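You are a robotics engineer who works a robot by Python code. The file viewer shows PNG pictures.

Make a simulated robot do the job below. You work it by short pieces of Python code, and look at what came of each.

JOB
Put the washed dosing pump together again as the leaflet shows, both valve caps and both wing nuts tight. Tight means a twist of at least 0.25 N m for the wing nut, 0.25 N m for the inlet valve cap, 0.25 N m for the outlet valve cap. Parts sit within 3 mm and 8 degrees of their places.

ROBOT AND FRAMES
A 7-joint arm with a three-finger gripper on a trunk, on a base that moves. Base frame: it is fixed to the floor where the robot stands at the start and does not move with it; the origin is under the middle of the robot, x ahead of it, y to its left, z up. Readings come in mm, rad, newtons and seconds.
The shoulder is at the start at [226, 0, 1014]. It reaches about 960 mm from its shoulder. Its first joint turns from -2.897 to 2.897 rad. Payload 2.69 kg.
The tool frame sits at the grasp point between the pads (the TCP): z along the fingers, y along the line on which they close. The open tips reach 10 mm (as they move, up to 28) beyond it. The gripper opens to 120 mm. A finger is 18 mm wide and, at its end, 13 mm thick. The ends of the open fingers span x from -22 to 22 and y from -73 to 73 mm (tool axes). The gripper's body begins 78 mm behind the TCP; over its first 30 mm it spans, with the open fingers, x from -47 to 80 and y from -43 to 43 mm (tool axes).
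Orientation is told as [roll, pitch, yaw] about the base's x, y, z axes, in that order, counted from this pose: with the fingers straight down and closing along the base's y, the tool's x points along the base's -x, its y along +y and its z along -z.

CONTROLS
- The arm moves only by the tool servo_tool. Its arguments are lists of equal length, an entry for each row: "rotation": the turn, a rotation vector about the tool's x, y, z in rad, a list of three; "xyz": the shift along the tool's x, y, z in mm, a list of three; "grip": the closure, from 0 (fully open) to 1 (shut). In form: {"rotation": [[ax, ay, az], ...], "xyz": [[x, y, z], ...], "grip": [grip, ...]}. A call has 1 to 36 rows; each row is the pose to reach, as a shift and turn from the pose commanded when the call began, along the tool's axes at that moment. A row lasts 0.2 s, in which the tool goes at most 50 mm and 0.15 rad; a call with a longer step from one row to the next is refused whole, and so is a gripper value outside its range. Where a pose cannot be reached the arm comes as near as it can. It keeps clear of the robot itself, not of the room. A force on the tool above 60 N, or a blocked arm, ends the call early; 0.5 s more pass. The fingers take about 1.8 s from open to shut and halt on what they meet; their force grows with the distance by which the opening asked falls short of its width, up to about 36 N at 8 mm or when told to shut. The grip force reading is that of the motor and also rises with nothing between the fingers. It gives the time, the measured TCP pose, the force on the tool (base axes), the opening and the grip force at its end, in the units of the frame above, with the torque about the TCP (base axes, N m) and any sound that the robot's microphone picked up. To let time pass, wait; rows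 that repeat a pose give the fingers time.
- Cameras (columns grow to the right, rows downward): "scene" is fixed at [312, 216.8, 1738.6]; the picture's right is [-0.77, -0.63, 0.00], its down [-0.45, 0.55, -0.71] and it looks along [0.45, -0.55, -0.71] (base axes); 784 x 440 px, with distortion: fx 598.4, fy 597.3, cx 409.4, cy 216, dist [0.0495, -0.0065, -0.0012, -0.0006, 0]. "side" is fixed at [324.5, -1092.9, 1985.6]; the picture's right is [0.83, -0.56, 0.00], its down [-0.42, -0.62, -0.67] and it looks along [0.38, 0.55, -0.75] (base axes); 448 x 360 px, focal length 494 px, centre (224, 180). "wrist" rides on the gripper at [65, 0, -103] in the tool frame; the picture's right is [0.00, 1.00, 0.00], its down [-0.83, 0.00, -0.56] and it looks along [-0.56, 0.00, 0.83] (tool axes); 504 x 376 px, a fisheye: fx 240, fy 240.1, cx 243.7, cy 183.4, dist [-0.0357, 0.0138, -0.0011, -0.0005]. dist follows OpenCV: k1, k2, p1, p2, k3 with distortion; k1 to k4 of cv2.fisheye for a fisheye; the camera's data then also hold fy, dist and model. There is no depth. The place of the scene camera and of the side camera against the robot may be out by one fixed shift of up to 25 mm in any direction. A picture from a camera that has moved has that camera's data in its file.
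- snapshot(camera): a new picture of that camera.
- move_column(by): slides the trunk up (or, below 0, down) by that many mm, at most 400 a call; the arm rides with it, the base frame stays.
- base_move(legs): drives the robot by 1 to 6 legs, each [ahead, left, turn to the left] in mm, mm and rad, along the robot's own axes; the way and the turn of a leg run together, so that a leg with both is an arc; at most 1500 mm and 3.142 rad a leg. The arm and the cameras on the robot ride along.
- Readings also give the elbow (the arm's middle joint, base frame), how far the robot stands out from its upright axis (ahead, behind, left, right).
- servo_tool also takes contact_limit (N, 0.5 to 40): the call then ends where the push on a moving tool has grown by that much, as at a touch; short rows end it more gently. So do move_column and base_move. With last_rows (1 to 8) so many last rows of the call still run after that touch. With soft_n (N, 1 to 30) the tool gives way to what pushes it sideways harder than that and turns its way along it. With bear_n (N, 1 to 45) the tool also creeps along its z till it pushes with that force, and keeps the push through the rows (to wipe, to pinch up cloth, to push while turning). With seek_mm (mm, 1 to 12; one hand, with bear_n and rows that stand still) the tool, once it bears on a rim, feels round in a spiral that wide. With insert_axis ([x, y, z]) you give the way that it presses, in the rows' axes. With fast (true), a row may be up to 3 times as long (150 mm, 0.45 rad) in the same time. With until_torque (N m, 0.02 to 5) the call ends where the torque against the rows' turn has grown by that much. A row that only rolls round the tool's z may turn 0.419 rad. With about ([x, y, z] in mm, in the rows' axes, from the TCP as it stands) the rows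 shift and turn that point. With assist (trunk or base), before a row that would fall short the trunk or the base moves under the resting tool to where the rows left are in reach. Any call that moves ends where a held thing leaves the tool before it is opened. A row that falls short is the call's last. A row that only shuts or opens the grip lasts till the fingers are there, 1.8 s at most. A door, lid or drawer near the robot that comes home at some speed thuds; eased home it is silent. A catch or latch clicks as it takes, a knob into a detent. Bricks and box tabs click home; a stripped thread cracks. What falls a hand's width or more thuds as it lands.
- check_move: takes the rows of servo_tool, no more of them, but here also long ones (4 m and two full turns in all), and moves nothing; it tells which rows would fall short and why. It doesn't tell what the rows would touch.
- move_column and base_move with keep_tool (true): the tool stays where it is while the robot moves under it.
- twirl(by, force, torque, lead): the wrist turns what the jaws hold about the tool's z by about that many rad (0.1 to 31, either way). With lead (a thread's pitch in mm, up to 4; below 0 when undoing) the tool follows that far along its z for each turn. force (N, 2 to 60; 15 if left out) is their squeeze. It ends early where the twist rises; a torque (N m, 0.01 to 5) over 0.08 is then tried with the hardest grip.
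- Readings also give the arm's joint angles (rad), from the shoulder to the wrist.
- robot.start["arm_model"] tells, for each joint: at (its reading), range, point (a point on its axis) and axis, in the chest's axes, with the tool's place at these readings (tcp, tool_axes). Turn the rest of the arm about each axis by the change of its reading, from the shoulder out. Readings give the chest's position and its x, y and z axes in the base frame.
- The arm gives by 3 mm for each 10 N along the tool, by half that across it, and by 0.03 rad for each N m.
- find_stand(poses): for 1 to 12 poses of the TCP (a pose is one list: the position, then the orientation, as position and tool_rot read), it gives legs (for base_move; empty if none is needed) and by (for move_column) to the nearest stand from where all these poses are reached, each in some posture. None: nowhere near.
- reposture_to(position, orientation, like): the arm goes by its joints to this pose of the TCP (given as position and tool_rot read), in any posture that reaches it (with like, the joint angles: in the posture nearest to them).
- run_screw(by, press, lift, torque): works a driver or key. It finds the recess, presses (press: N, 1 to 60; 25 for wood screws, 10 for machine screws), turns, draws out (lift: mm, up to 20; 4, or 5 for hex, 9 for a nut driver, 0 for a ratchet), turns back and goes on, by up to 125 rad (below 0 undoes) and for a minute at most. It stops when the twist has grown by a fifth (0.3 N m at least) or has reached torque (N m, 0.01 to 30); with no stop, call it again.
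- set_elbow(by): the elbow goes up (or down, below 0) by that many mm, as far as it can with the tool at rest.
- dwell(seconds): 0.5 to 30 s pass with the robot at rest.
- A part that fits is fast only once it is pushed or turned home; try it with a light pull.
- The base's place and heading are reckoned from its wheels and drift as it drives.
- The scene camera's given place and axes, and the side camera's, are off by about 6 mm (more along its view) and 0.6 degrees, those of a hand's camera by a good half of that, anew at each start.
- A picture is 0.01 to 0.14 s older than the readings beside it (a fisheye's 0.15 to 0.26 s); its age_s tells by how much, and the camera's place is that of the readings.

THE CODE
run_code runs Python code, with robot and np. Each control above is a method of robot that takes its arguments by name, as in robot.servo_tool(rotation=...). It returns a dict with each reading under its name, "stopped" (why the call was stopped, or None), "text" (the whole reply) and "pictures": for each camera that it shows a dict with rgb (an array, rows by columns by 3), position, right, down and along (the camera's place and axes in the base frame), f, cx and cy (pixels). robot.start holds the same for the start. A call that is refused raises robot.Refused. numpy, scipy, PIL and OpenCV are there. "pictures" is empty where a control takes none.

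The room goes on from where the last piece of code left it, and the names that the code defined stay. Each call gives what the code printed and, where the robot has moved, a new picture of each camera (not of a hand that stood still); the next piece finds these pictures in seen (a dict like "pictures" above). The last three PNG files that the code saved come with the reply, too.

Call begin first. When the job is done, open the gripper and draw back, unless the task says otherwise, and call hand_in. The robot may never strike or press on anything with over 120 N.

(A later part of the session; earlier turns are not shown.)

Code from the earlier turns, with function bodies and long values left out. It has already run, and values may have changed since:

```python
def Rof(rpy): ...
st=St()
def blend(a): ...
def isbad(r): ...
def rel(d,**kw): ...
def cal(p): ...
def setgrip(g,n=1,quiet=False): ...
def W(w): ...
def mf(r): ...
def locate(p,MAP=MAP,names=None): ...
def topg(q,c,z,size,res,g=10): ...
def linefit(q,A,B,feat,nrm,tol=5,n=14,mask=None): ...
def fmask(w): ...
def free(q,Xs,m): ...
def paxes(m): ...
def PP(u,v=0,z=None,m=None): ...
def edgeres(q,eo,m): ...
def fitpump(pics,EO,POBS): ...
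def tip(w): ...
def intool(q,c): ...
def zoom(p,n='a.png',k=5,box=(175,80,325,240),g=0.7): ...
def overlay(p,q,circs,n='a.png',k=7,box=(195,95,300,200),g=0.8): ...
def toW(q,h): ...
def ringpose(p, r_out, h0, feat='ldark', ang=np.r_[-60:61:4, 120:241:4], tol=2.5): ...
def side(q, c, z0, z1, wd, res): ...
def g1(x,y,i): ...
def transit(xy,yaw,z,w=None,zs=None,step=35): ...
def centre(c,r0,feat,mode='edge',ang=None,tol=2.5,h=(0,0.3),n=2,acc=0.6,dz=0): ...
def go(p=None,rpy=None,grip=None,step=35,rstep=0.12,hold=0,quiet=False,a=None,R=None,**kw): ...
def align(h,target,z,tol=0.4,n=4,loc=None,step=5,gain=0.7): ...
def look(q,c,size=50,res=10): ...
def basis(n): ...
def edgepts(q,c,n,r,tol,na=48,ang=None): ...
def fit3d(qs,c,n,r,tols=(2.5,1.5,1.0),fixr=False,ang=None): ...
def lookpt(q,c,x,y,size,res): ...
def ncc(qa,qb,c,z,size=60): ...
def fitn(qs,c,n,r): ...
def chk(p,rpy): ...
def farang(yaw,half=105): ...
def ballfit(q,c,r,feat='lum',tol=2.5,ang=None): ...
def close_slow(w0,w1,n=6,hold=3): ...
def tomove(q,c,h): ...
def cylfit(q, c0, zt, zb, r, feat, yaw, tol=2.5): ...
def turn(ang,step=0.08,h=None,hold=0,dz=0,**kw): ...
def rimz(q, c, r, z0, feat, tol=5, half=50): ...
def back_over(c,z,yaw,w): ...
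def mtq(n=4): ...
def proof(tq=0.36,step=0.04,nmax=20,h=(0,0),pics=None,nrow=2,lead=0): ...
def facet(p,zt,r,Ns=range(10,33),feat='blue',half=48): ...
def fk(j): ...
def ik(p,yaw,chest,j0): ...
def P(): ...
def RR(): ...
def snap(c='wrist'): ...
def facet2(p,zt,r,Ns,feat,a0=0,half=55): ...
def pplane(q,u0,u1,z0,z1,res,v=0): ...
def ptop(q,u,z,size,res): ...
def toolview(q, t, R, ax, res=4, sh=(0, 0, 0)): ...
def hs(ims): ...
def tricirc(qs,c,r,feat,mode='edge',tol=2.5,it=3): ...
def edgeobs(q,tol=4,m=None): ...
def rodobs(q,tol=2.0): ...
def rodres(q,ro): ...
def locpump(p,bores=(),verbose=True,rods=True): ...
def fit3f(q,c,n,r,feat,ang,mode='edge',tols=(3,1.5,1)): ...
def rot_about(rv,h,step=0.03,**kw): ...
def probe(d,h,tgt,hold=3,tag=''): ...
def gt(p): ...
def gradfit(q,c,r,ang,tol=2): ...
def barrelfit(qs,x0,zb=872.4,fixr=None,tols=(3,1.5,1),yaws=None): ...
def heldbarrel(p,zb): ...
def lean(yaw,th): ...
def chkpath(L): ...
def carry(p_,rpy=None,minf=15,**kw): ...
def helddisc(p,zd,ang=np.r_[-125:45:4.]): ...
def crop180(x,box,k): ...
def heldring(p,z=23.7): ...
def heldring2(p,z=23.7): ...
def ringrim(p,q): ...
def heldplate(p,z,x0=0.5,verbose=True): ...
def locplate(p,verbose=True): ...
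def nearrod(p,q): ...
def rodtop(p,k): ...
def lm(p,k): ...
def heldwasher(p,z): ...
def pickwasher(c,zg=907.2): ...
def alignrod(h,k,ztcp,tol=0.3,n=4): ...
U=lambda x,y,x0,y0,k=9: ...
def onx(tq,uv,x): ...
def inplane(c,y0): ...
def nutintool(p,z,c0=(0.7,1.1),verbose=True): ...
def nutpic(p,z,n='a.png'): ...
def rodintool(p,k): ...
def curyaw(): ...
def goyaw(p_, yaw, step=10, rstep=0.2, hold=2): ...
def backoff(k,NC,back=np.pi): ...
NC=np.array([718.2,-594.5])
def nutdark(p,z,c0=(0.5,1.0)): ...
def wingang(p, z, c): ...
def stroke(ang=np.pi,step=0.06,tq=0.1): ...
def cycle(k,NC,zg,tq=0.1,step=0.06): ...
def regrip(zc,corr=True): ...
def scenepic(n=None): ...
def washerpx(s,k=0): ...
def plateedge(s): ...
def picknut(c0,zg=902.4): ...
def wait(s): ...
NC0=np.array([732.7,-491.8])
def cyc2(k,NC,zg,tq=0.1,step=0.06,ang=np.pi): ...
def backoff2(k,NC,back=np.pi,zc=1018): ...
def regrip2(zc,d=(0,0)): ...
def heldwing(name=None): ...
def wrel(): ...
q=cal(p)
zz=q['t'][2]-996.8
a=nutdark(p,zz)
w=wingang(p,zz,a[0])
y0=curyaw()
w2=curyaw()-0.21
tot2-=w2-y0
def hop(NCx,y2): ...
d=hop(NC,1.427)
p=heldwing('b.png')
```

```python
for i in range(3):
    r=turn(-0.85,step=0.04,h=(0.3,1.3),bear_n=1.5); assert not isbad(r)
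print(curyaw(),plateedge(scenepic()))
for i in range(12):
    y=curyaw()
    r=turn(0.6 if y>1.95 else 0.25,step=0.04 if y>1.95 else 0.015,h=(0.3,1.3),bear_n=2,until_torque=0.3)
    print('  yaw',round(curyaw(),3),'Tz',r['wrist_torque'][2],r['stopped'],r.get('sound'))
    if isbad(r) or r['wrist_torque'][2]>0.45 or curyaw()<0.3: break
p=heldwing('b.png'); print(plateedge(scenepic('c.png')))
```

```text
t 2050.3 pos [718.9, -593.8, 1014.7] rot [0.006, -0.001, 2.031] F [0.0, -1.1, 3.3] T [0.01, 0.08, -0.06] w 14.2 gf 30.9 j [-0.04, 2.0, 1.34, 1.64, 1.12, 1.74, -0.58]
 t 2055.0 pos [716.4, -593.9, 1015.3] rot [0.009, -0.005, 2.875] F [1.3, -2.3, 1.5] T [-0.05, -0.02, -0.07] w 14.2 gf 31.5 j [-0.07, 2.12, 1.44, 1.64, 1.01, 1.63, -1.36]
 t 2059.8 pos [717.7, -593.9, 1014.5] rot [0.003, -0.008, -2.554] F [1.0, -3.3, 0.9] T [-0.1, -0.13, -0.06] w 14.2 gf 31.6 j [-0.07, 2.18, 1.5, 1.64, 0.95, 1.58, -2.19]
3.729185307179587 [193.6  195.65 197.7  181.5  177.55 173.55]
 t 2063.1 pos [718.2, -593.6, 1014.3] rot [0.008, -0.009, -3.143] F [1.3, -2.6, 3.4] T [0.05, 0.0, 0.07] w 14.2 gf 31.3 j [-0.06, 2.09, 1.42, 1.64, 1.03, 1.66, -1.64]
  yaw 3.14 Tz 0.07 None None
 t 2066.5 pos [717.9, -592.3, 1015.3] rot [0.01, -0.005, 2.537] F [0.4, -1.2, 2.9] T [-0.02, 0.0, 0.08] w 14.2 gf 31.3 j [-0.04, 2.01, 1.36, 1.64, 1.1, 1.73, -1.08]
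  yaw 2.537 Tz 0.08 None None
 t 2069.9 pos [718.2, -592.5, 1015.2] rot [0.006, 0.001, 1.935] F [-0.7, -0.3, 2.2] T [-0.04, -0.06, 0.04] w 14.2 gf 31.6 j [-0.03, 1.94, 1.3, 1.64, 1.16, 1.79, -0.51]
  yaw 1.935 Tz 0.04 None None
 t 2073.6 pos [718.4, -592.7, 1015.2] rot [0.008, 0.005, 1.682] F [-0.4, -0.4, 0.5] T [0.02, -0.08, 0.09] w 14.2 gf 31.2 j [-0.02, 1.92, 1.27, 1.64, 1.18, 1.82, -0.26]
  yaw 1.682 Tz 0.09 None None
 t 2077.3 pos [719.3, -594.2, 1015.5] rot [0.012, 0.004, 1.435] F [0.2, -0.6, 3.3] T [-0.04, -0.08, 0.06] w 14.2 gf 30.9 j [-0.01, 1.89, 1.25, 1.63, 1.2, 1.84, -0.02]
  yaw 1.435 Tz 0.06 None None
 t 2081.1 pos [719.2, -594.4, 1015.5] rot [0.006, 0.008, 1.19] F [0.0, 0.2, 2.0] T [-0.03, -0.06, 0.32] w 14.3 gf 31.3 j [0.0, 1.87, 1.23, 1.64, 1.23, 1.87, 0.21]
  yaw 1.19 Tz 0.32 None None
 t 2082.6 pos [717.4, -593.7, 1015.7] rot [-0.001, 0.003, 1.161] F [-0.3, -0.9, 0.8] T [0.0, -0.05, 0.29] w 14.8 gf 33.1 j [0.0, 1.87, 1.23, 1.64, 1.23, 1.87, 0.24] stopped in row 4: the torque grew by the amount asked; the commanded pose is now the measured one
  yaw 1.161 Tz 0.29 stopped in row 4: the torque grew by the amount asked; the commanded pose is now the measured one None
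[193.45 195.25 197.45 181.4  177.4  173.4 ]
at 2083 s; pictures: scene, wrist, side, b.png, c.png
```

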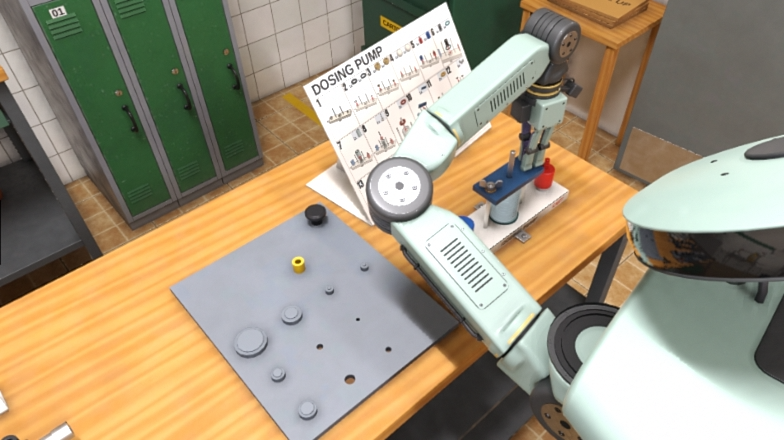

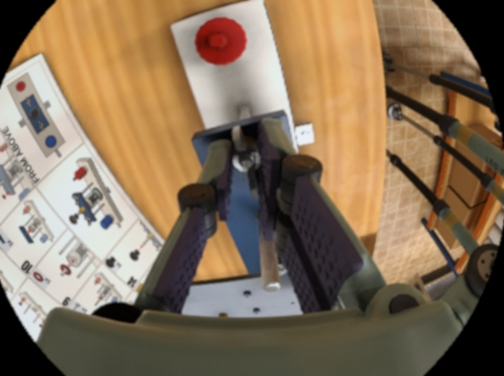

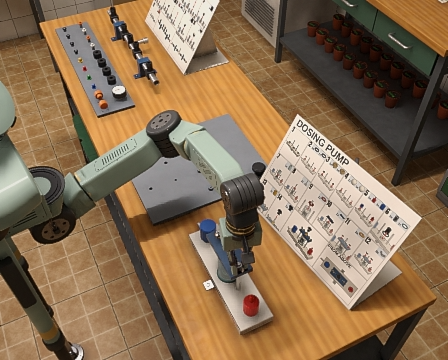

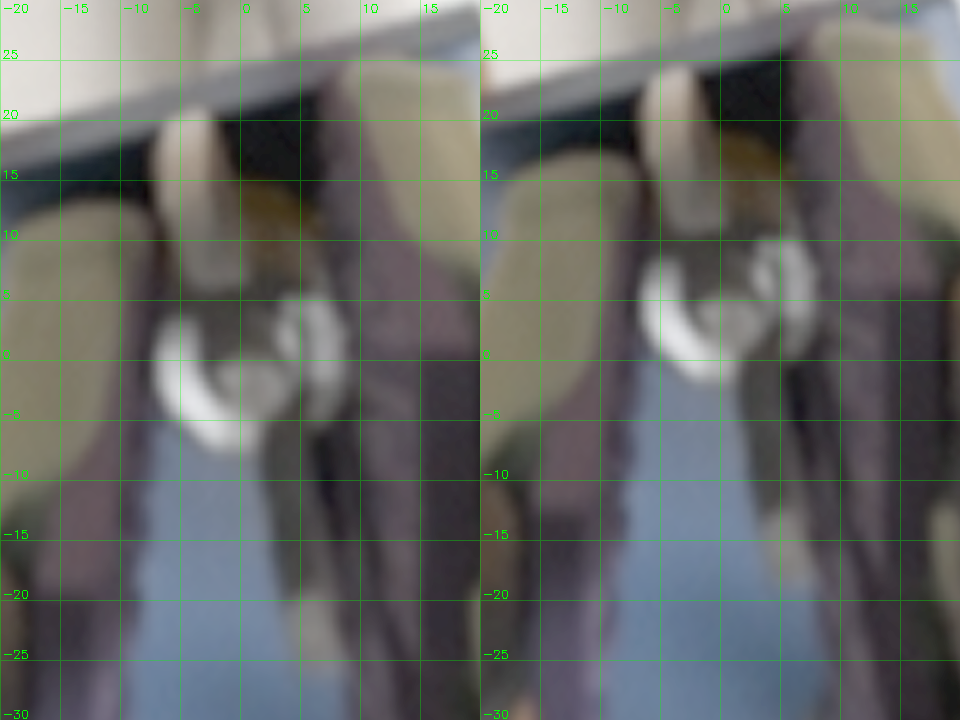

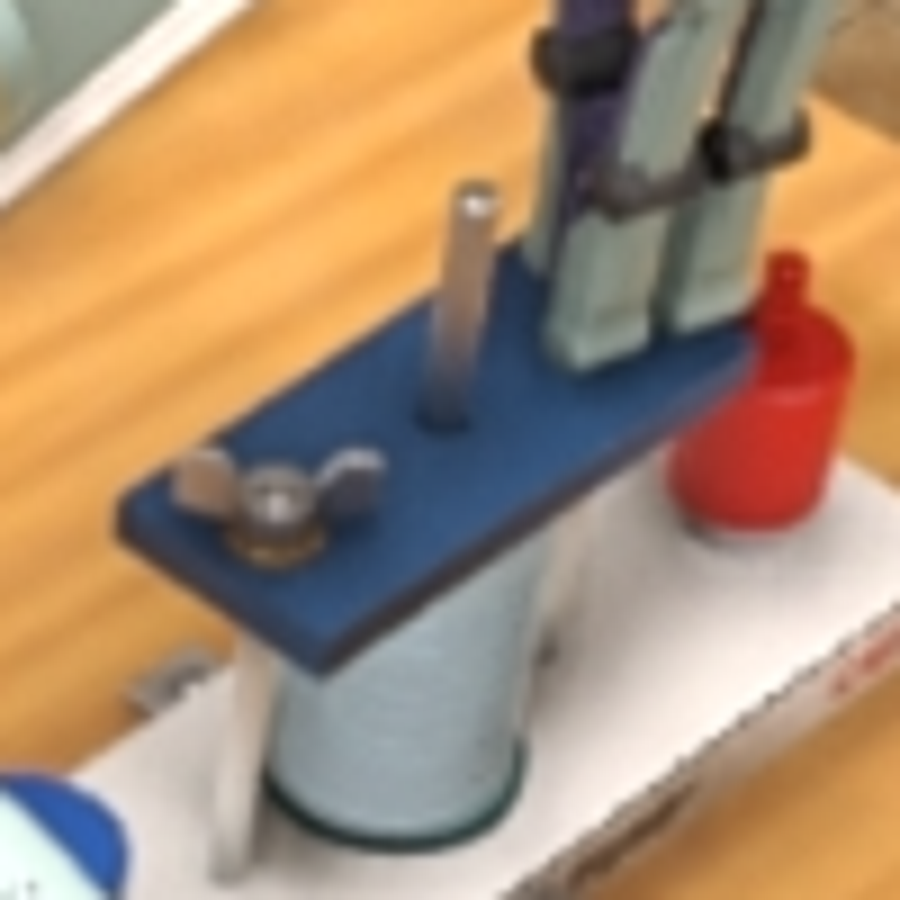

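```python
w1=1.427; t1=8*np.pi
for i in range(3):
    r=turn(-0.95,step=0.05,h=(0.3,1.3),bear_n=1.5); assert not isbad(r)
p=heldwing('b.png'); print(curyaw(),wrel())
backoff2(1,NC,back=-np.pi-0.1)
p=snap(); q=cal(p); zz=q['t'][2]-997; a=nutdark(p,zz); w=wingang(p,zz,a[0]); print(a,w,curyaw())
nutpic(p,zz,'a.png')
```

```text
t 2086.8 pos [717.5, -593.9, 1015.6] rot [0.0, 0.004, 2.1] F [1.2, -0.6, 0.5] T [0.04, 0.0, -0.07] w 13.8 gf 31.4 j [-0.04, 1.98, 1.33, 1.64, 1.14, 1.76, -0.66]
 t 2090.9 pos [716.9, -591.6, 1014.5] rot [0.005, 0.0, 3.049] F [2.8, -3.1, 3.5] T [-0.13, -0.06, 0.0] w 13.8 gf 31.1 j [-0.07, 2.12, 1.44, 1.65, 1.02, 1.64, -1.55]
 t 2095.1 pos [716.4, -592.9, 1015.7] rot [0.005, -0.005, -2.282] F [1.3, -3.6, 1.5] T [0.0, -0.02, -0.07] w 13.8 gf 30.6 j [-0.07, 2.18, 1.49, 1.65, 0.96, 1.58, -2.46]
4.001185307179587 (np.float64(-5.25), np.float64(145.93087017440348))
 t 2104.5 pos [718.8, -594.0, 1042.1] rot [0.003, -0.001, 0.763] F [-0.7, -0.2, -0.8] T [-0.01, 0.0, 0.01] w 25.1 gf 0.2 j [0.02, 1.91, 1.21, 1.59, 1.2, 1.91, 0.65] mean force: [-0.14, -0.06, -0.08]
(array([-0.15,  0.78, 44.95]), np.float64(0.6217579374727239), 0.08193999554591447) (np.float64(-0.31999999999999984), np.float64(113.386857350612)) 0.7630000000000001
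at 2105 s; pictures: scene, wrist, side, b.png, a.png
```

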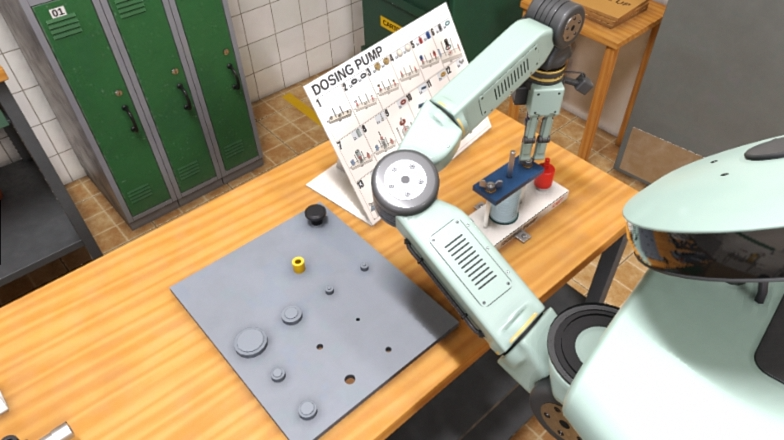

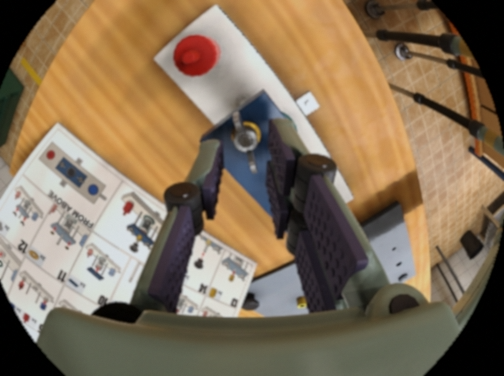

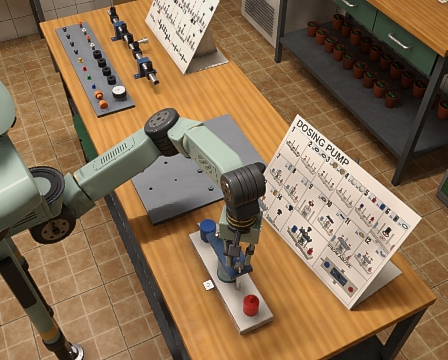

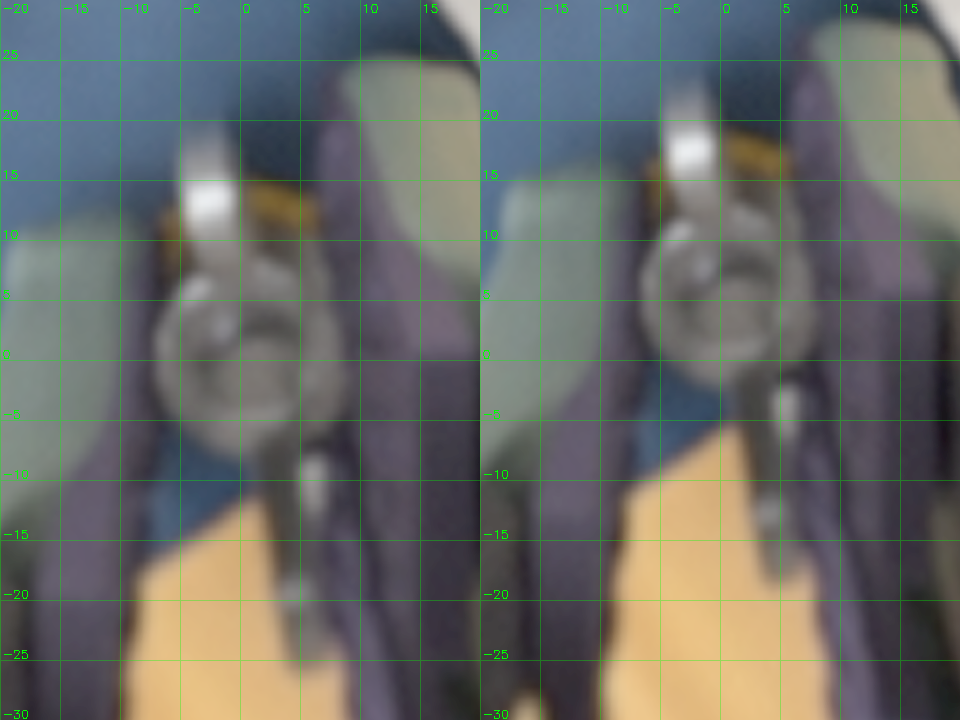

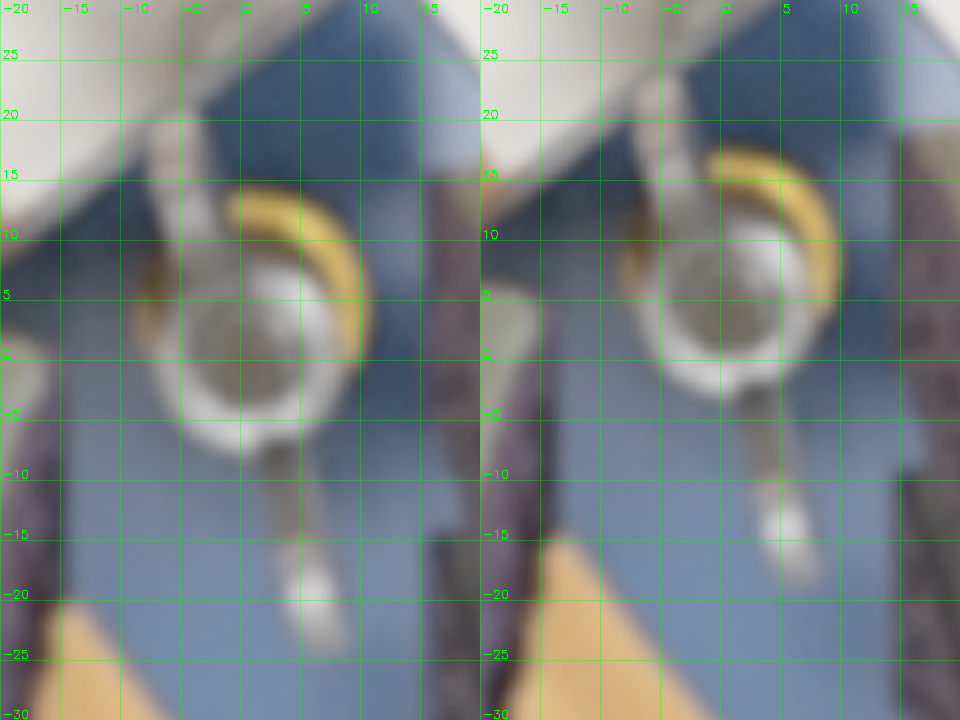

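```python
w1=curyaw()+0.32; t1=8*np.pi-(w1+np.pi-1.427)
r=go(st.cp,[0,0,w1],a=0,hold=2,quiet=True)
regrip2(1017.0,(0,-0.5))
y0=curyaw()
for i in range(3):
    r=turn(-1.0,step=0.06,h=(0.3,1.3),bear_n=1.5); assert not isbad(r)
t1-=curyaw()-y0; w1=curyaw(); print('t1',t1,'w1',w1)
p=heldwing('b.png')
d=hop(NC0,w2)
```

```text
t 2109.9 pos [718.3, -594.2, 1016.3] rot [0.003, -0.004, 1.08] F [-1.9, 0.1, -0.3] T [0.05, 0.02, -0.03] w 14.1 gf 32.7 j [-0.0, 1.91, 1.27, 1.63, 1.2, 1.84, 0.34] mean force: [-1.96, 0.76, -0.09]
 t 2113.7 pos [717.9, -592.9, 1016.0] rot [0.005, -0.003, 2.08] F [-2.6, -1.9, 3.4] T [0.06, 0.02, -0.04] w 14.1 gf 32.3 j [-0.04, 2.03, 1.37, 1.64, 1.09, 1.72, -0.61]
 t 2117.5 pos [717.3, -593.8, 1015.3] rot [0.004, -0.002, 3.079] F [-0.5, -1.2, 3.6] T [0.01, 0.03, -0.05] w 14.1 gf 32.7 j [-0.07, 2.18, 1.49, 1.64, 0.96, 1.59, -1.54]
 t 2121.3 pos [717.1, -594.6, 1015.9] rot [-0.001, -0.002, -2.2] F [0.1, -0.7, 2.6] T [0.01, 0.04, -0.08] w 14.1 gf 32.6 j [-0.07, 2.18, 1.5, 1.64, 0.96, 1.59, -2.54]
t1 19.331963267948964 w1 4.083185307179587
 t 2130.3 pos [729.8, -491.0, 1044.4] rot [0.001, -0.004, -2.496] F [0.2, -0.2, -0.4] T [-0.01, 0.03, -0.02] w 27.3 gf 0.1 j [-0.31, 1.95, 1.15, 1.81, 1.08, 1.86, -2.3] mean force: [0.27, -0.08, 0.21]
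(array([-0.69,  1.25, 47.55]), np.float64(6.723298414994475), 0.34487614065280736) (np.float64(-0.07999999999999963), np.float64(49.89928047641314))
[193.65 195.55 197.8  181.4  187.9  187.65]
at 2130 s; pictures: scene, wrist, side, b.png, a.png, c.png
```

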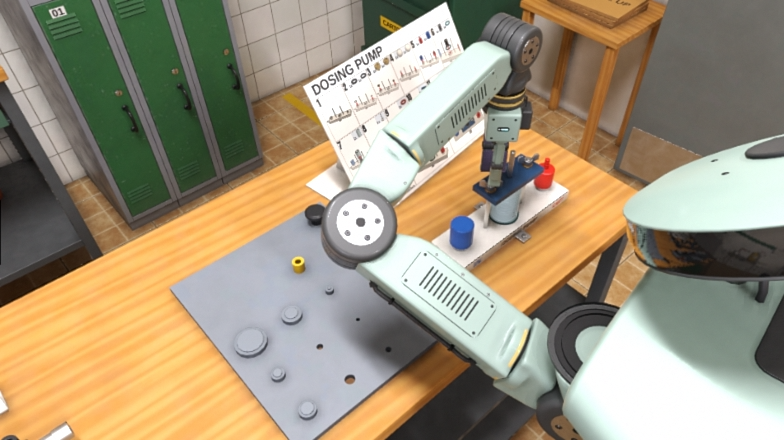

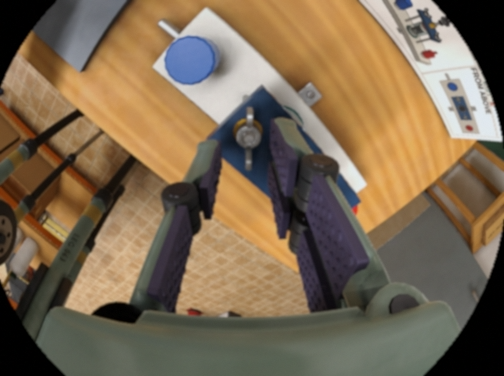

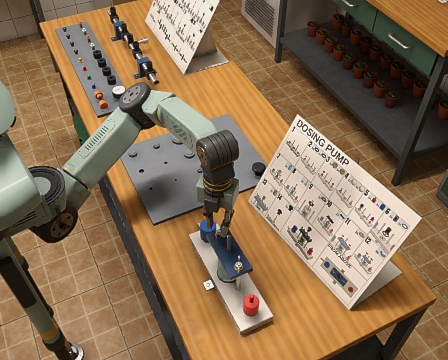

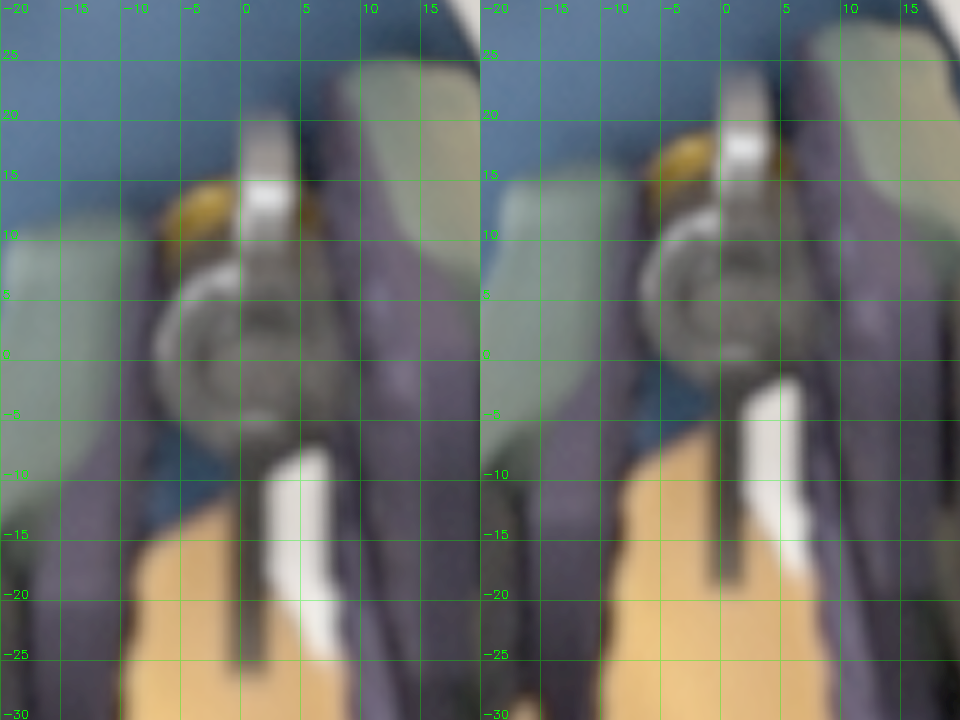

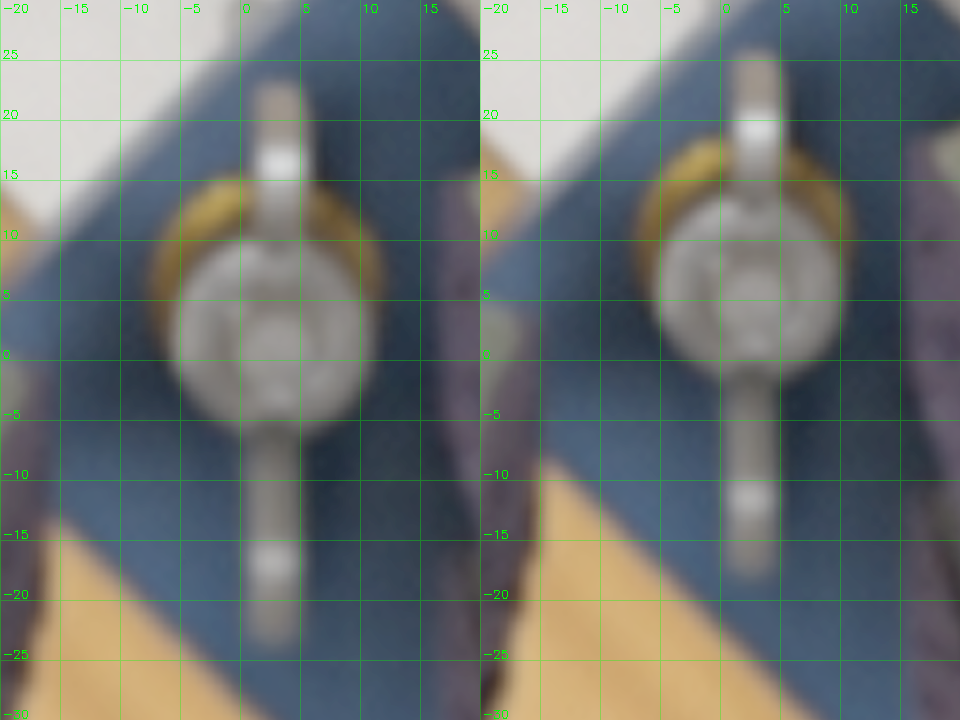

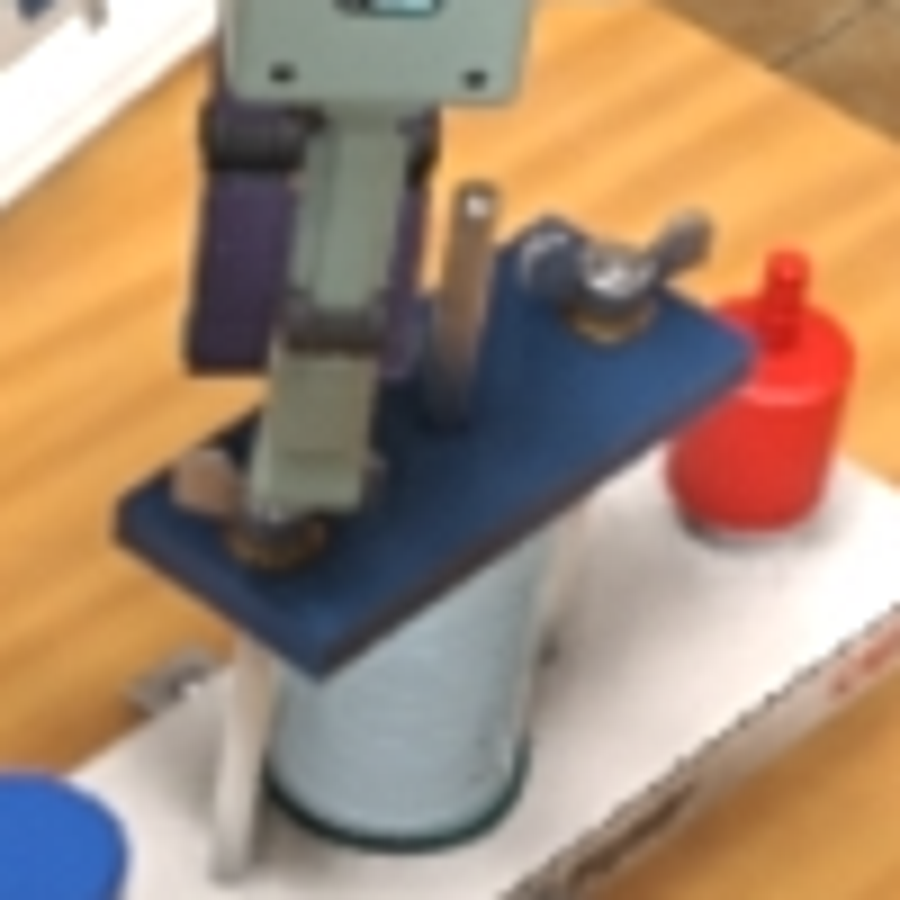

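```python
w1-=0.05; t1+=0.05
regrip2(1017.0,(1.2,1.4))
r,d=stroke(np.pi,step=0.06,tq=0.25); print(r['stopped'])
p=heldwing('b.png')
backoff2(0,NC0,np.pi+0.05)
p=snap(); q=cal(p); zz=q['t'][2]-996.7; nutpic(p,zz,'a.png'); print(curyaw(),plateedge(scenepic('c.png')))
```

```text
t 2134.8 pos [731.4, -490.5, 1015.8] rot [0.001, -0.004, -2.498] F [1.4, -1.6, 0.0] T [-0.02, -0.05, -0.01] w 14.5 gf 35.6 j [-0.32, 1.91, 1.19, 1.86, 1.12, 1.81, -2.31] mean force: [1.33, -0.85, 0.23]
 t 2140.5 pos [732.7, -490.5, 1014.6] rot [0.001, 0.002, 2.221] F [0.9, -0.9, 2.5] T [-0.03, 0.02, 0.04] w 14.5 gf 35.2 j [-0.24, 1.74, 1.07, 1.86, 1.24, 1.99, -0.82]
 t 2146.4 pos [732.5, -493.2, 1014.2] rot [0.002, -0.002, 0.65] F [2.4, 1.4, 1.8] T [-0.03, 0.0, 0.09] w 14.5 gf 35.4 j [-0.21, 1.7, 1.04, 1.86, 1.27, 2.03, 0.74]
  turned 3.14 z 1014.2
None
 t 2154.9 pos [730.9, -491.3, 1041.2] rot [0.001, -0.002, -2.442] F [-0.3, -0.1, -0.2] T [-0.02, 0.02, -0.03] w 25.2 gf 0.1 j [-0.36, 2.05, 1.22, 1.81, 1.02, 1.76, -2.3] mean force: [-0.04, -0.05, 0.34]
 t 2155.8 pos [731.1, -490.2, 1044.5] rot [0.001, -0.002, -2.444] F [0.5, -0.1, -0.2] T [0.02, 0.04, 0.0] w 25.2 gf 0.1 j [-0.36, 2.05, 1.21, 1.81, 1.01, 1.76, -2.29] mean force: [-0.15, 0.15, 0.18]
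3.8391853071795863 [194.   195.8  198.2  182.15 178.95 187.9 ]
at 2156 s; pictures: scene, wrist, side, b.png, a.png, c.png
```

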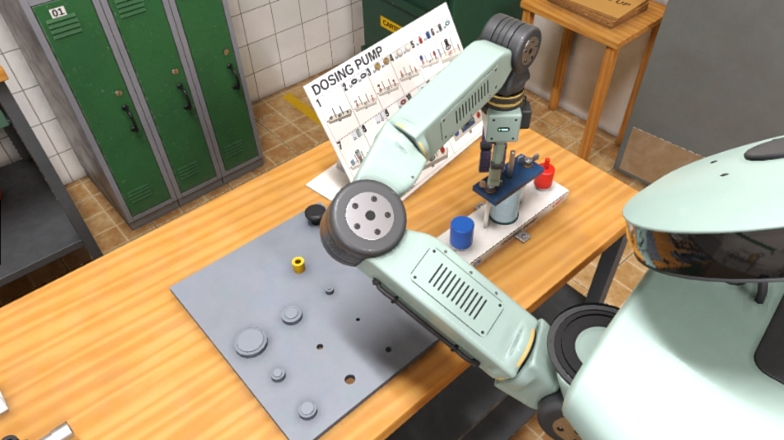

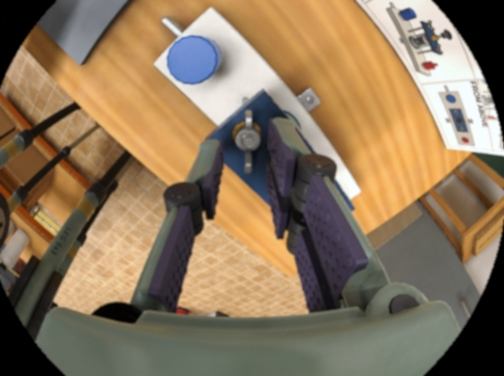

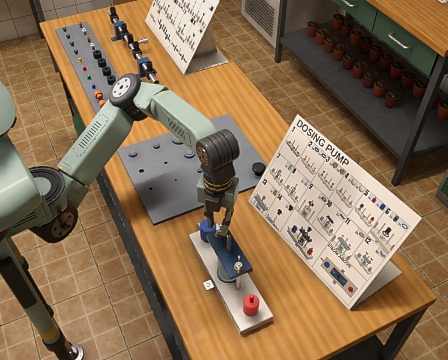

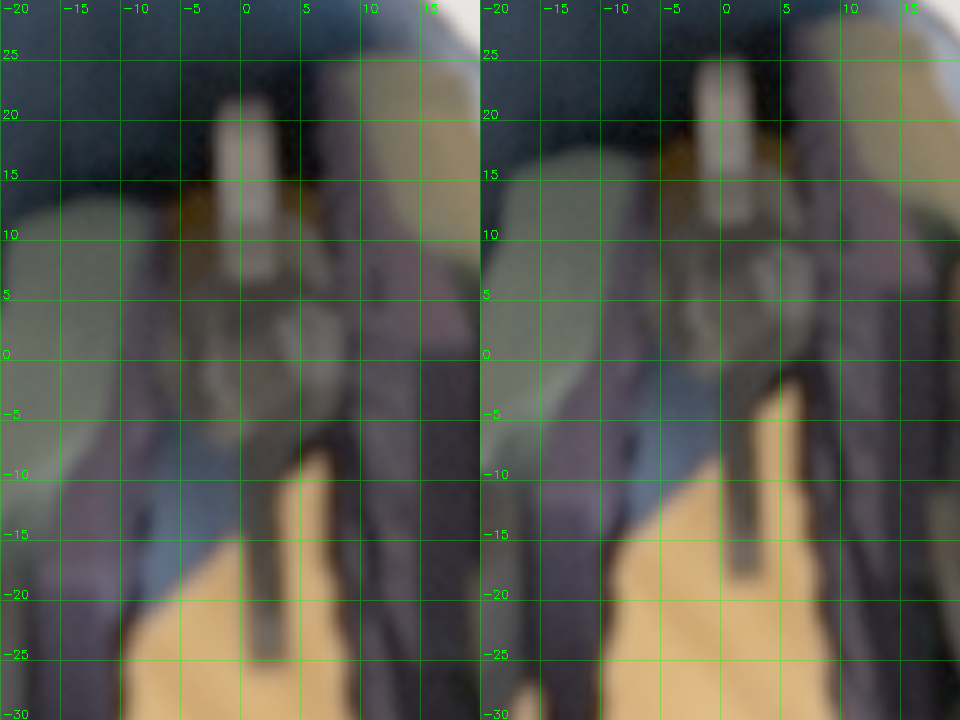

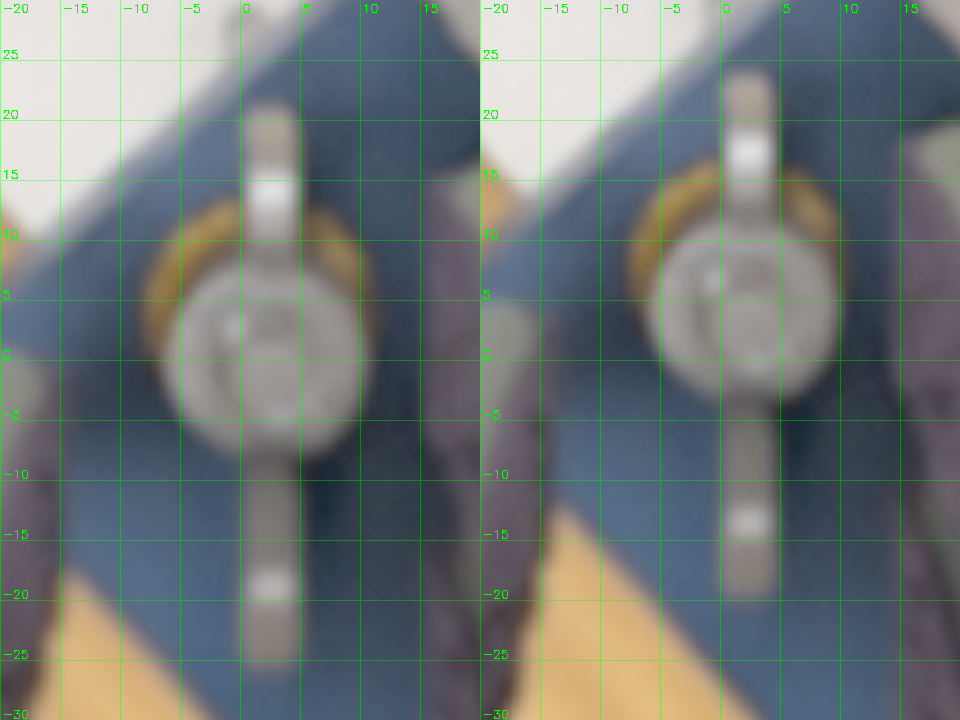

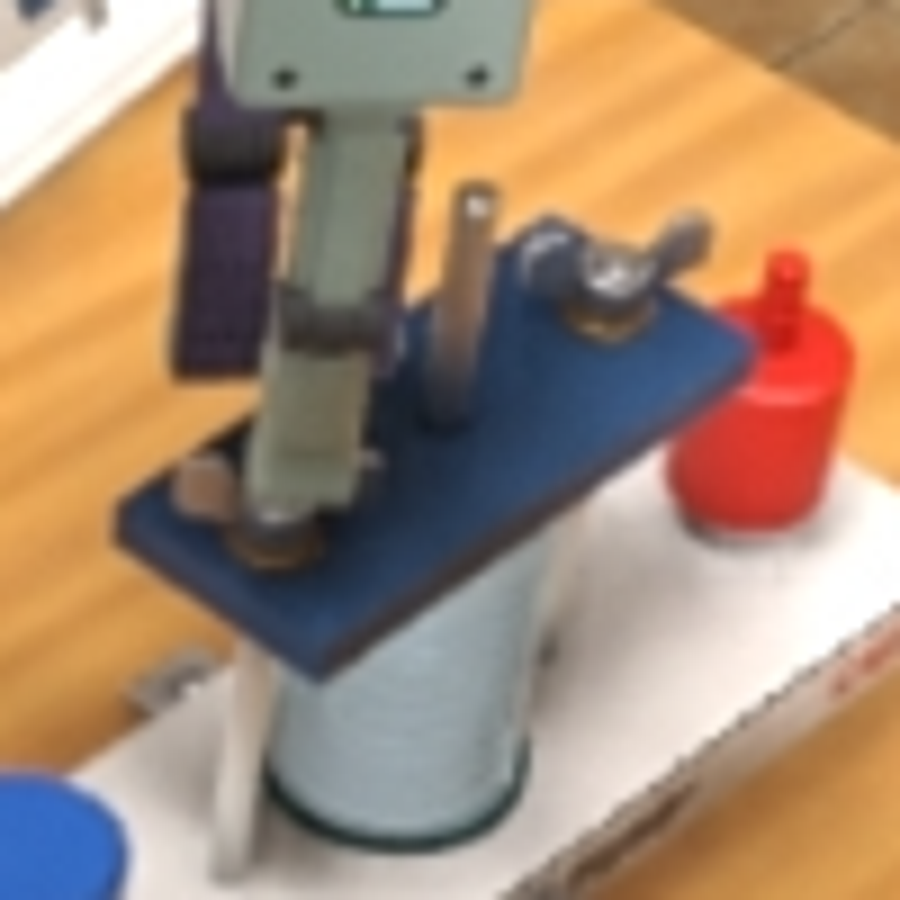

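```python
regrip2(1017.0,(0.0,0.9))
for i in range(16):
    y=curyaw()
    r=turn(0.5 if y>2.2 else 0.2,step=0.03 if y>2.2 else 0.012,h=(0.3,1.3),bear_n=2,until_torque=0.3)
    print('  yaw',round(curyaw(),3),'Tz',r['wrist_torque'][2],r['stopped'],r.get('sound'))
    if isbad(r) or r['wrist_torque'][2]>0.5 or curyaw()<0.6: break
p=heldwing('b.png'); print(plateedge(scenepic('c.png')))
```

```text
t 2160.3 pos [731.1, -491.2, 1015.7] rot [0.002, -0.001, -2.447] F [0.5, -1.0, 0.6] T [-0.01, -0.06, -0.01] w 14.7 gf 31.8 j [-0.36, 2.0, 1.24, 1.86, 1.06, 1.73, -2.31] mean force: [0.51, -0.66, 0.08]
 t 2164.0 pos [731.8, -491.1, 1015.6] rot [0.0, -0.001, -2.934] F [0.8, -1.2, 3.0] T [0.03, -0.02, 0.07] w 14.7 gf 31.3 j [-0.33, 1.94, 1.2, 1.86, 1.1, 1.79, -1.86]
  yaw 3.349 Tz 0.07 None None
 t 2167.8 pos [733.3, -489.7, 1015.4] rot [0.001, -0.005, 2.838] F [-3.4, -2.1, 3.6] T [-0.02, 0.05, 0.08] w 14.7 gf 31.2 j [-0.3, 1.87, 1.16, 1.86, 1.15, 1.86, -1.38]
  yaw 2.838 Tz 0.08 None None
 t 2171.5 pos [733.5, -489.8, 1015.2] rot [0.005, -0.002, 2.343] F [-3.1, -1.9, 3.2] T [-0.03, 0.06, 0.13] w 14.7 gf 31.2 j [-0.28, 1.81, 1.12, 1.86, 1.19, 1.91, -0.91]
  yaw 2.343 Tz 0.13 None None
 t 2175.2 pos [733.7, -490.0, 1014.9] rot [0.002, 0.001, 1.845] F [-2.3, -1.8, 2.2] T [0.02, 0.04, 0.15] w 14.0 gf 30.1 j [-0.25, 1.76, 1.08, 1.86, 1.23, 1.97, -0.43]
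  yaw 1.845 Tz 0.15 None None
 t 2178.9 pos [733.8, -490.1, 1014.9] rot [0.003, -0.001, 1.645] F [-3.1, -3.0, 1.6] T [-0.04, -0.05, 0.2] w 14.0 gf 30.7 j [-0.24, 1.74, 1.07, 1.86, 1.24, 1.99, -0.24]
  yaw 1.645 Tz 0.2 None None
 t 2182.7 pos [733.9, -491.3, 1015.2] rot [0.004, 0.001, 1.449] F [-3.7, -0.4, 2.3] T [-0.02, 0.0, 0.2] w 14.5 gf 30.3 j [-0.23, 1.72, 1.05, 1.85, 1.25, 2.01, -0.05]
  yaw 1.449 Tz 0.2 None None
 t 2186.4 pos [733.8, -491.5, 1015.1] rot [0.003, -0.002, 1.247] F [-5.2, 0.1, 2.4] T [0.01, 0.0, 0.2] w 14.5 gf 30.1 j [-0.22, 1.7, 1.04, 1.85, 1.26, 2.03, 0.15]
  yaw 1.247 Tz 0.2 None None
 t 2190.2 pos [733.8, -491.7, 1015.1] rot [0.0, -0.001, 1.046] F [-2.7, 2.3, 3.0] T [0.04, 0.0, 0.19] w 14.5 gf 30.8 j [-0.21, 1.71, 1.04, 1.86, 1.26, 2.03, 0.35]
  yaw 1.046 Tz 0.19 None None
 t 2192.8 pos [733.6, -491.7, 1015.1] rot [0.001, -0.001, 0.965] F [0.0, -0.4, 0.1] T [0.04, -0.03, 0.15] w 14.5 gf 31.0 j [-0.22, 1.71, 1.04, 1.86, 1.26, 2.03, 0.43] stopped in row 9: the torque grew by the amount asked; the commanded pose is now the measured one
  yaw 0.965 Tz 0.15 stopped in row 9: the torque grew by the amount asked; the commanded pose is now the measured one None
[194.2  196.55 198.7  182.   171.6  174.55]
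at 2193 s; pictures: scene, wrist, side, b.png, c.png
```

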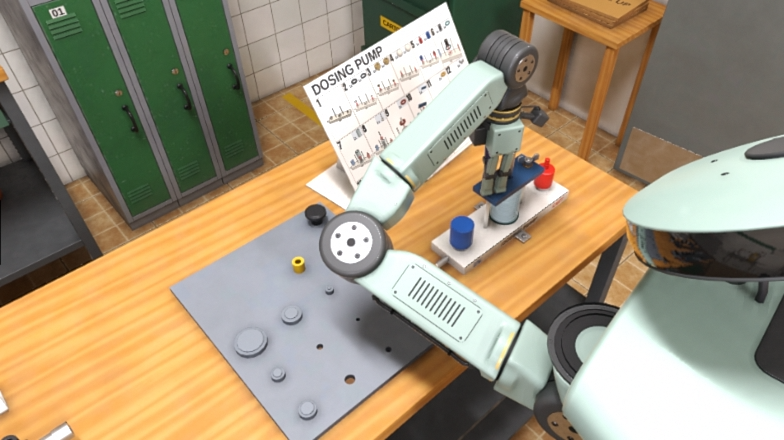

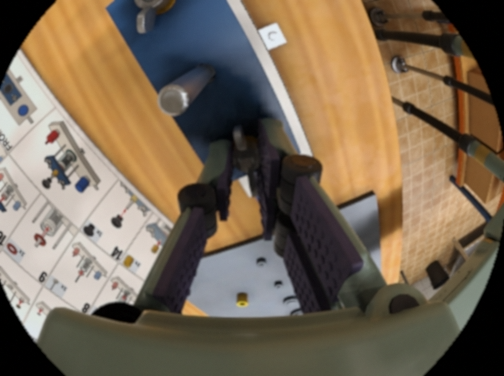

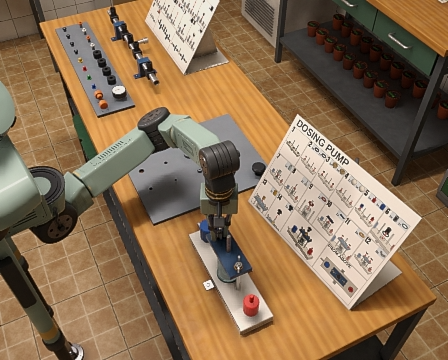

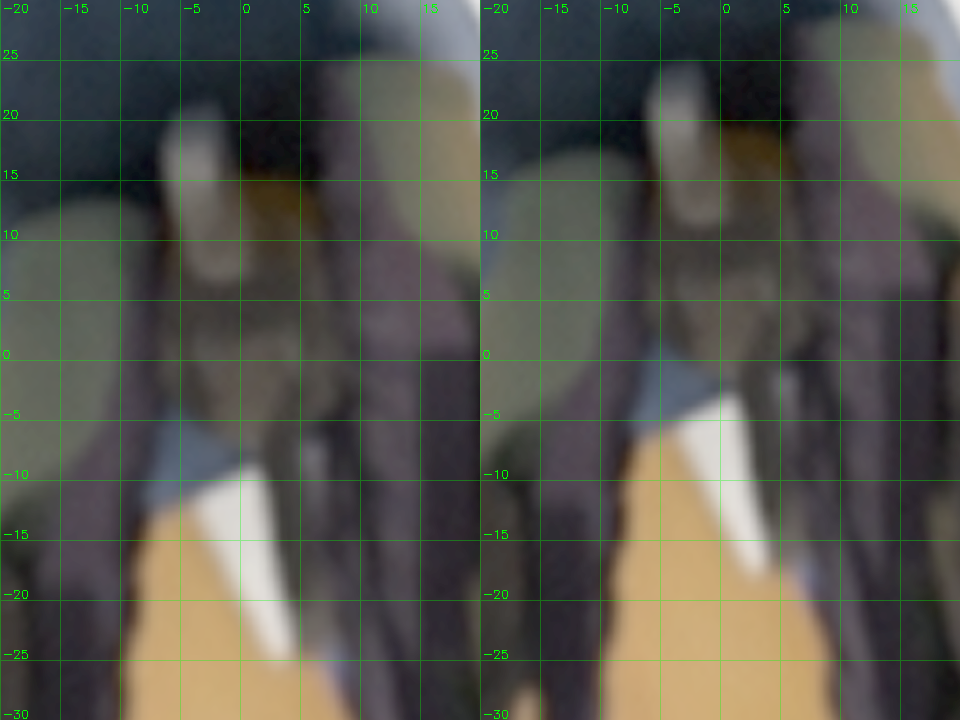

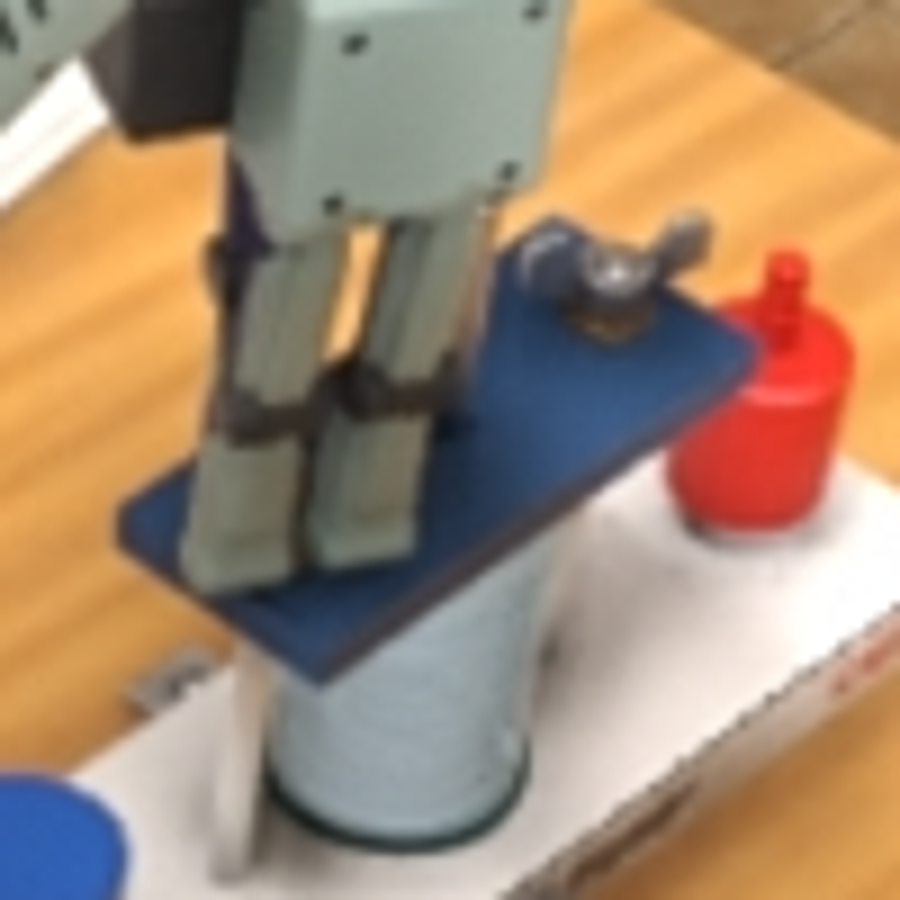

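```python
for i in range(14):
    r=turn(0.008,step=0.008,h=(0.3,1.3),hold=3)
    print('  yaw',round(curyaw(),3),'Tz',r['wrist_torque'][2],r['stopped'],r.get('sound'))
    if isbad(r) or r['wrist_torque'][2]>0.52 or r.get('sound'): break
T,F=mtq(4); print('static',T.round(2),F.round(1))
p=heldwing('b.png')
```

```text
t 2197.2 pos [733.6, -491.7, 1015.1] rot [0.001, -0.001, 0.965] F [-0.8, -1.0, 0.7] T [0.04, 0.0, 0.29] w 14.5 gf 31.3 j [-0.22, 1.72, 1.06, 1.86, 1.26, 2.01, 0.43] mean force: [-0.69, -0.48, 0.61]
  yaw 0.965 Tz 0.29 None None
 t 2198.1 pos [733.6, -491.7, 1015.1] rot [-0.002, -0.003, 0.959] F [-0.9, -0.3, -0.6] T [0.0, -0.01, 0.43] w 14.5 gf 31.0 j [-0.24, 1.75, 1.07, 1.86, 1.23, 1.98, 0.45] mean force: [-0.98, -0.03, 0.24]
  yaw 0.959 Tz 0.43 None None
 t 2199.0 pos [733.5, -491.7, 1015.1] rot [-0.003, -0.003, 0.955] F [-0.7, 0.4, 0.1] T [0.04, -0.07, 0.45] w 14.7 gf 31.6 j [-0.25, 1.77, 1.09, 1.86, 1.22, 1.96, 0.46] mean force: [-0.57, -0.09, 0.71]
  yaw 0.955 Tz 0.45 None None
 t 2199.9 pos [733.3, -492.4, 1013.7] rot [-0.006, -0.004, 0.944] F [-2.5, -0.2, 0.0] T [-0.05, -0.06, 0.52] w 14.7 gf 31.6 j [-0.26, 1.79, 1.11, 1.86, 1.21, 1.93, 0.48] mean force: [-1.67, -0.43, 0.11]
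  yaw 0.944 Tz 0.52 None None
 t 2200.8 pos [733.4, -492.5, 1013.6] rot [0.002, -0.006, 0.936] F [-3.2, 2.4, 0.4] T [-0.08, -0.03, 0.6] w 14.7 gf 32.3 j [-0.28, 1.83, 1.13, 1.86, 1.18, 1.9, 0.51] mean force: [-2.77, 2.47, 0.36]
  yaw 0.936 Tz 0.6 None None
static [-0.08 -0.05  0.57] [-2.7  2.7  0.2]
at 2203 s; pictures: scene, wrist, side, b.png
```

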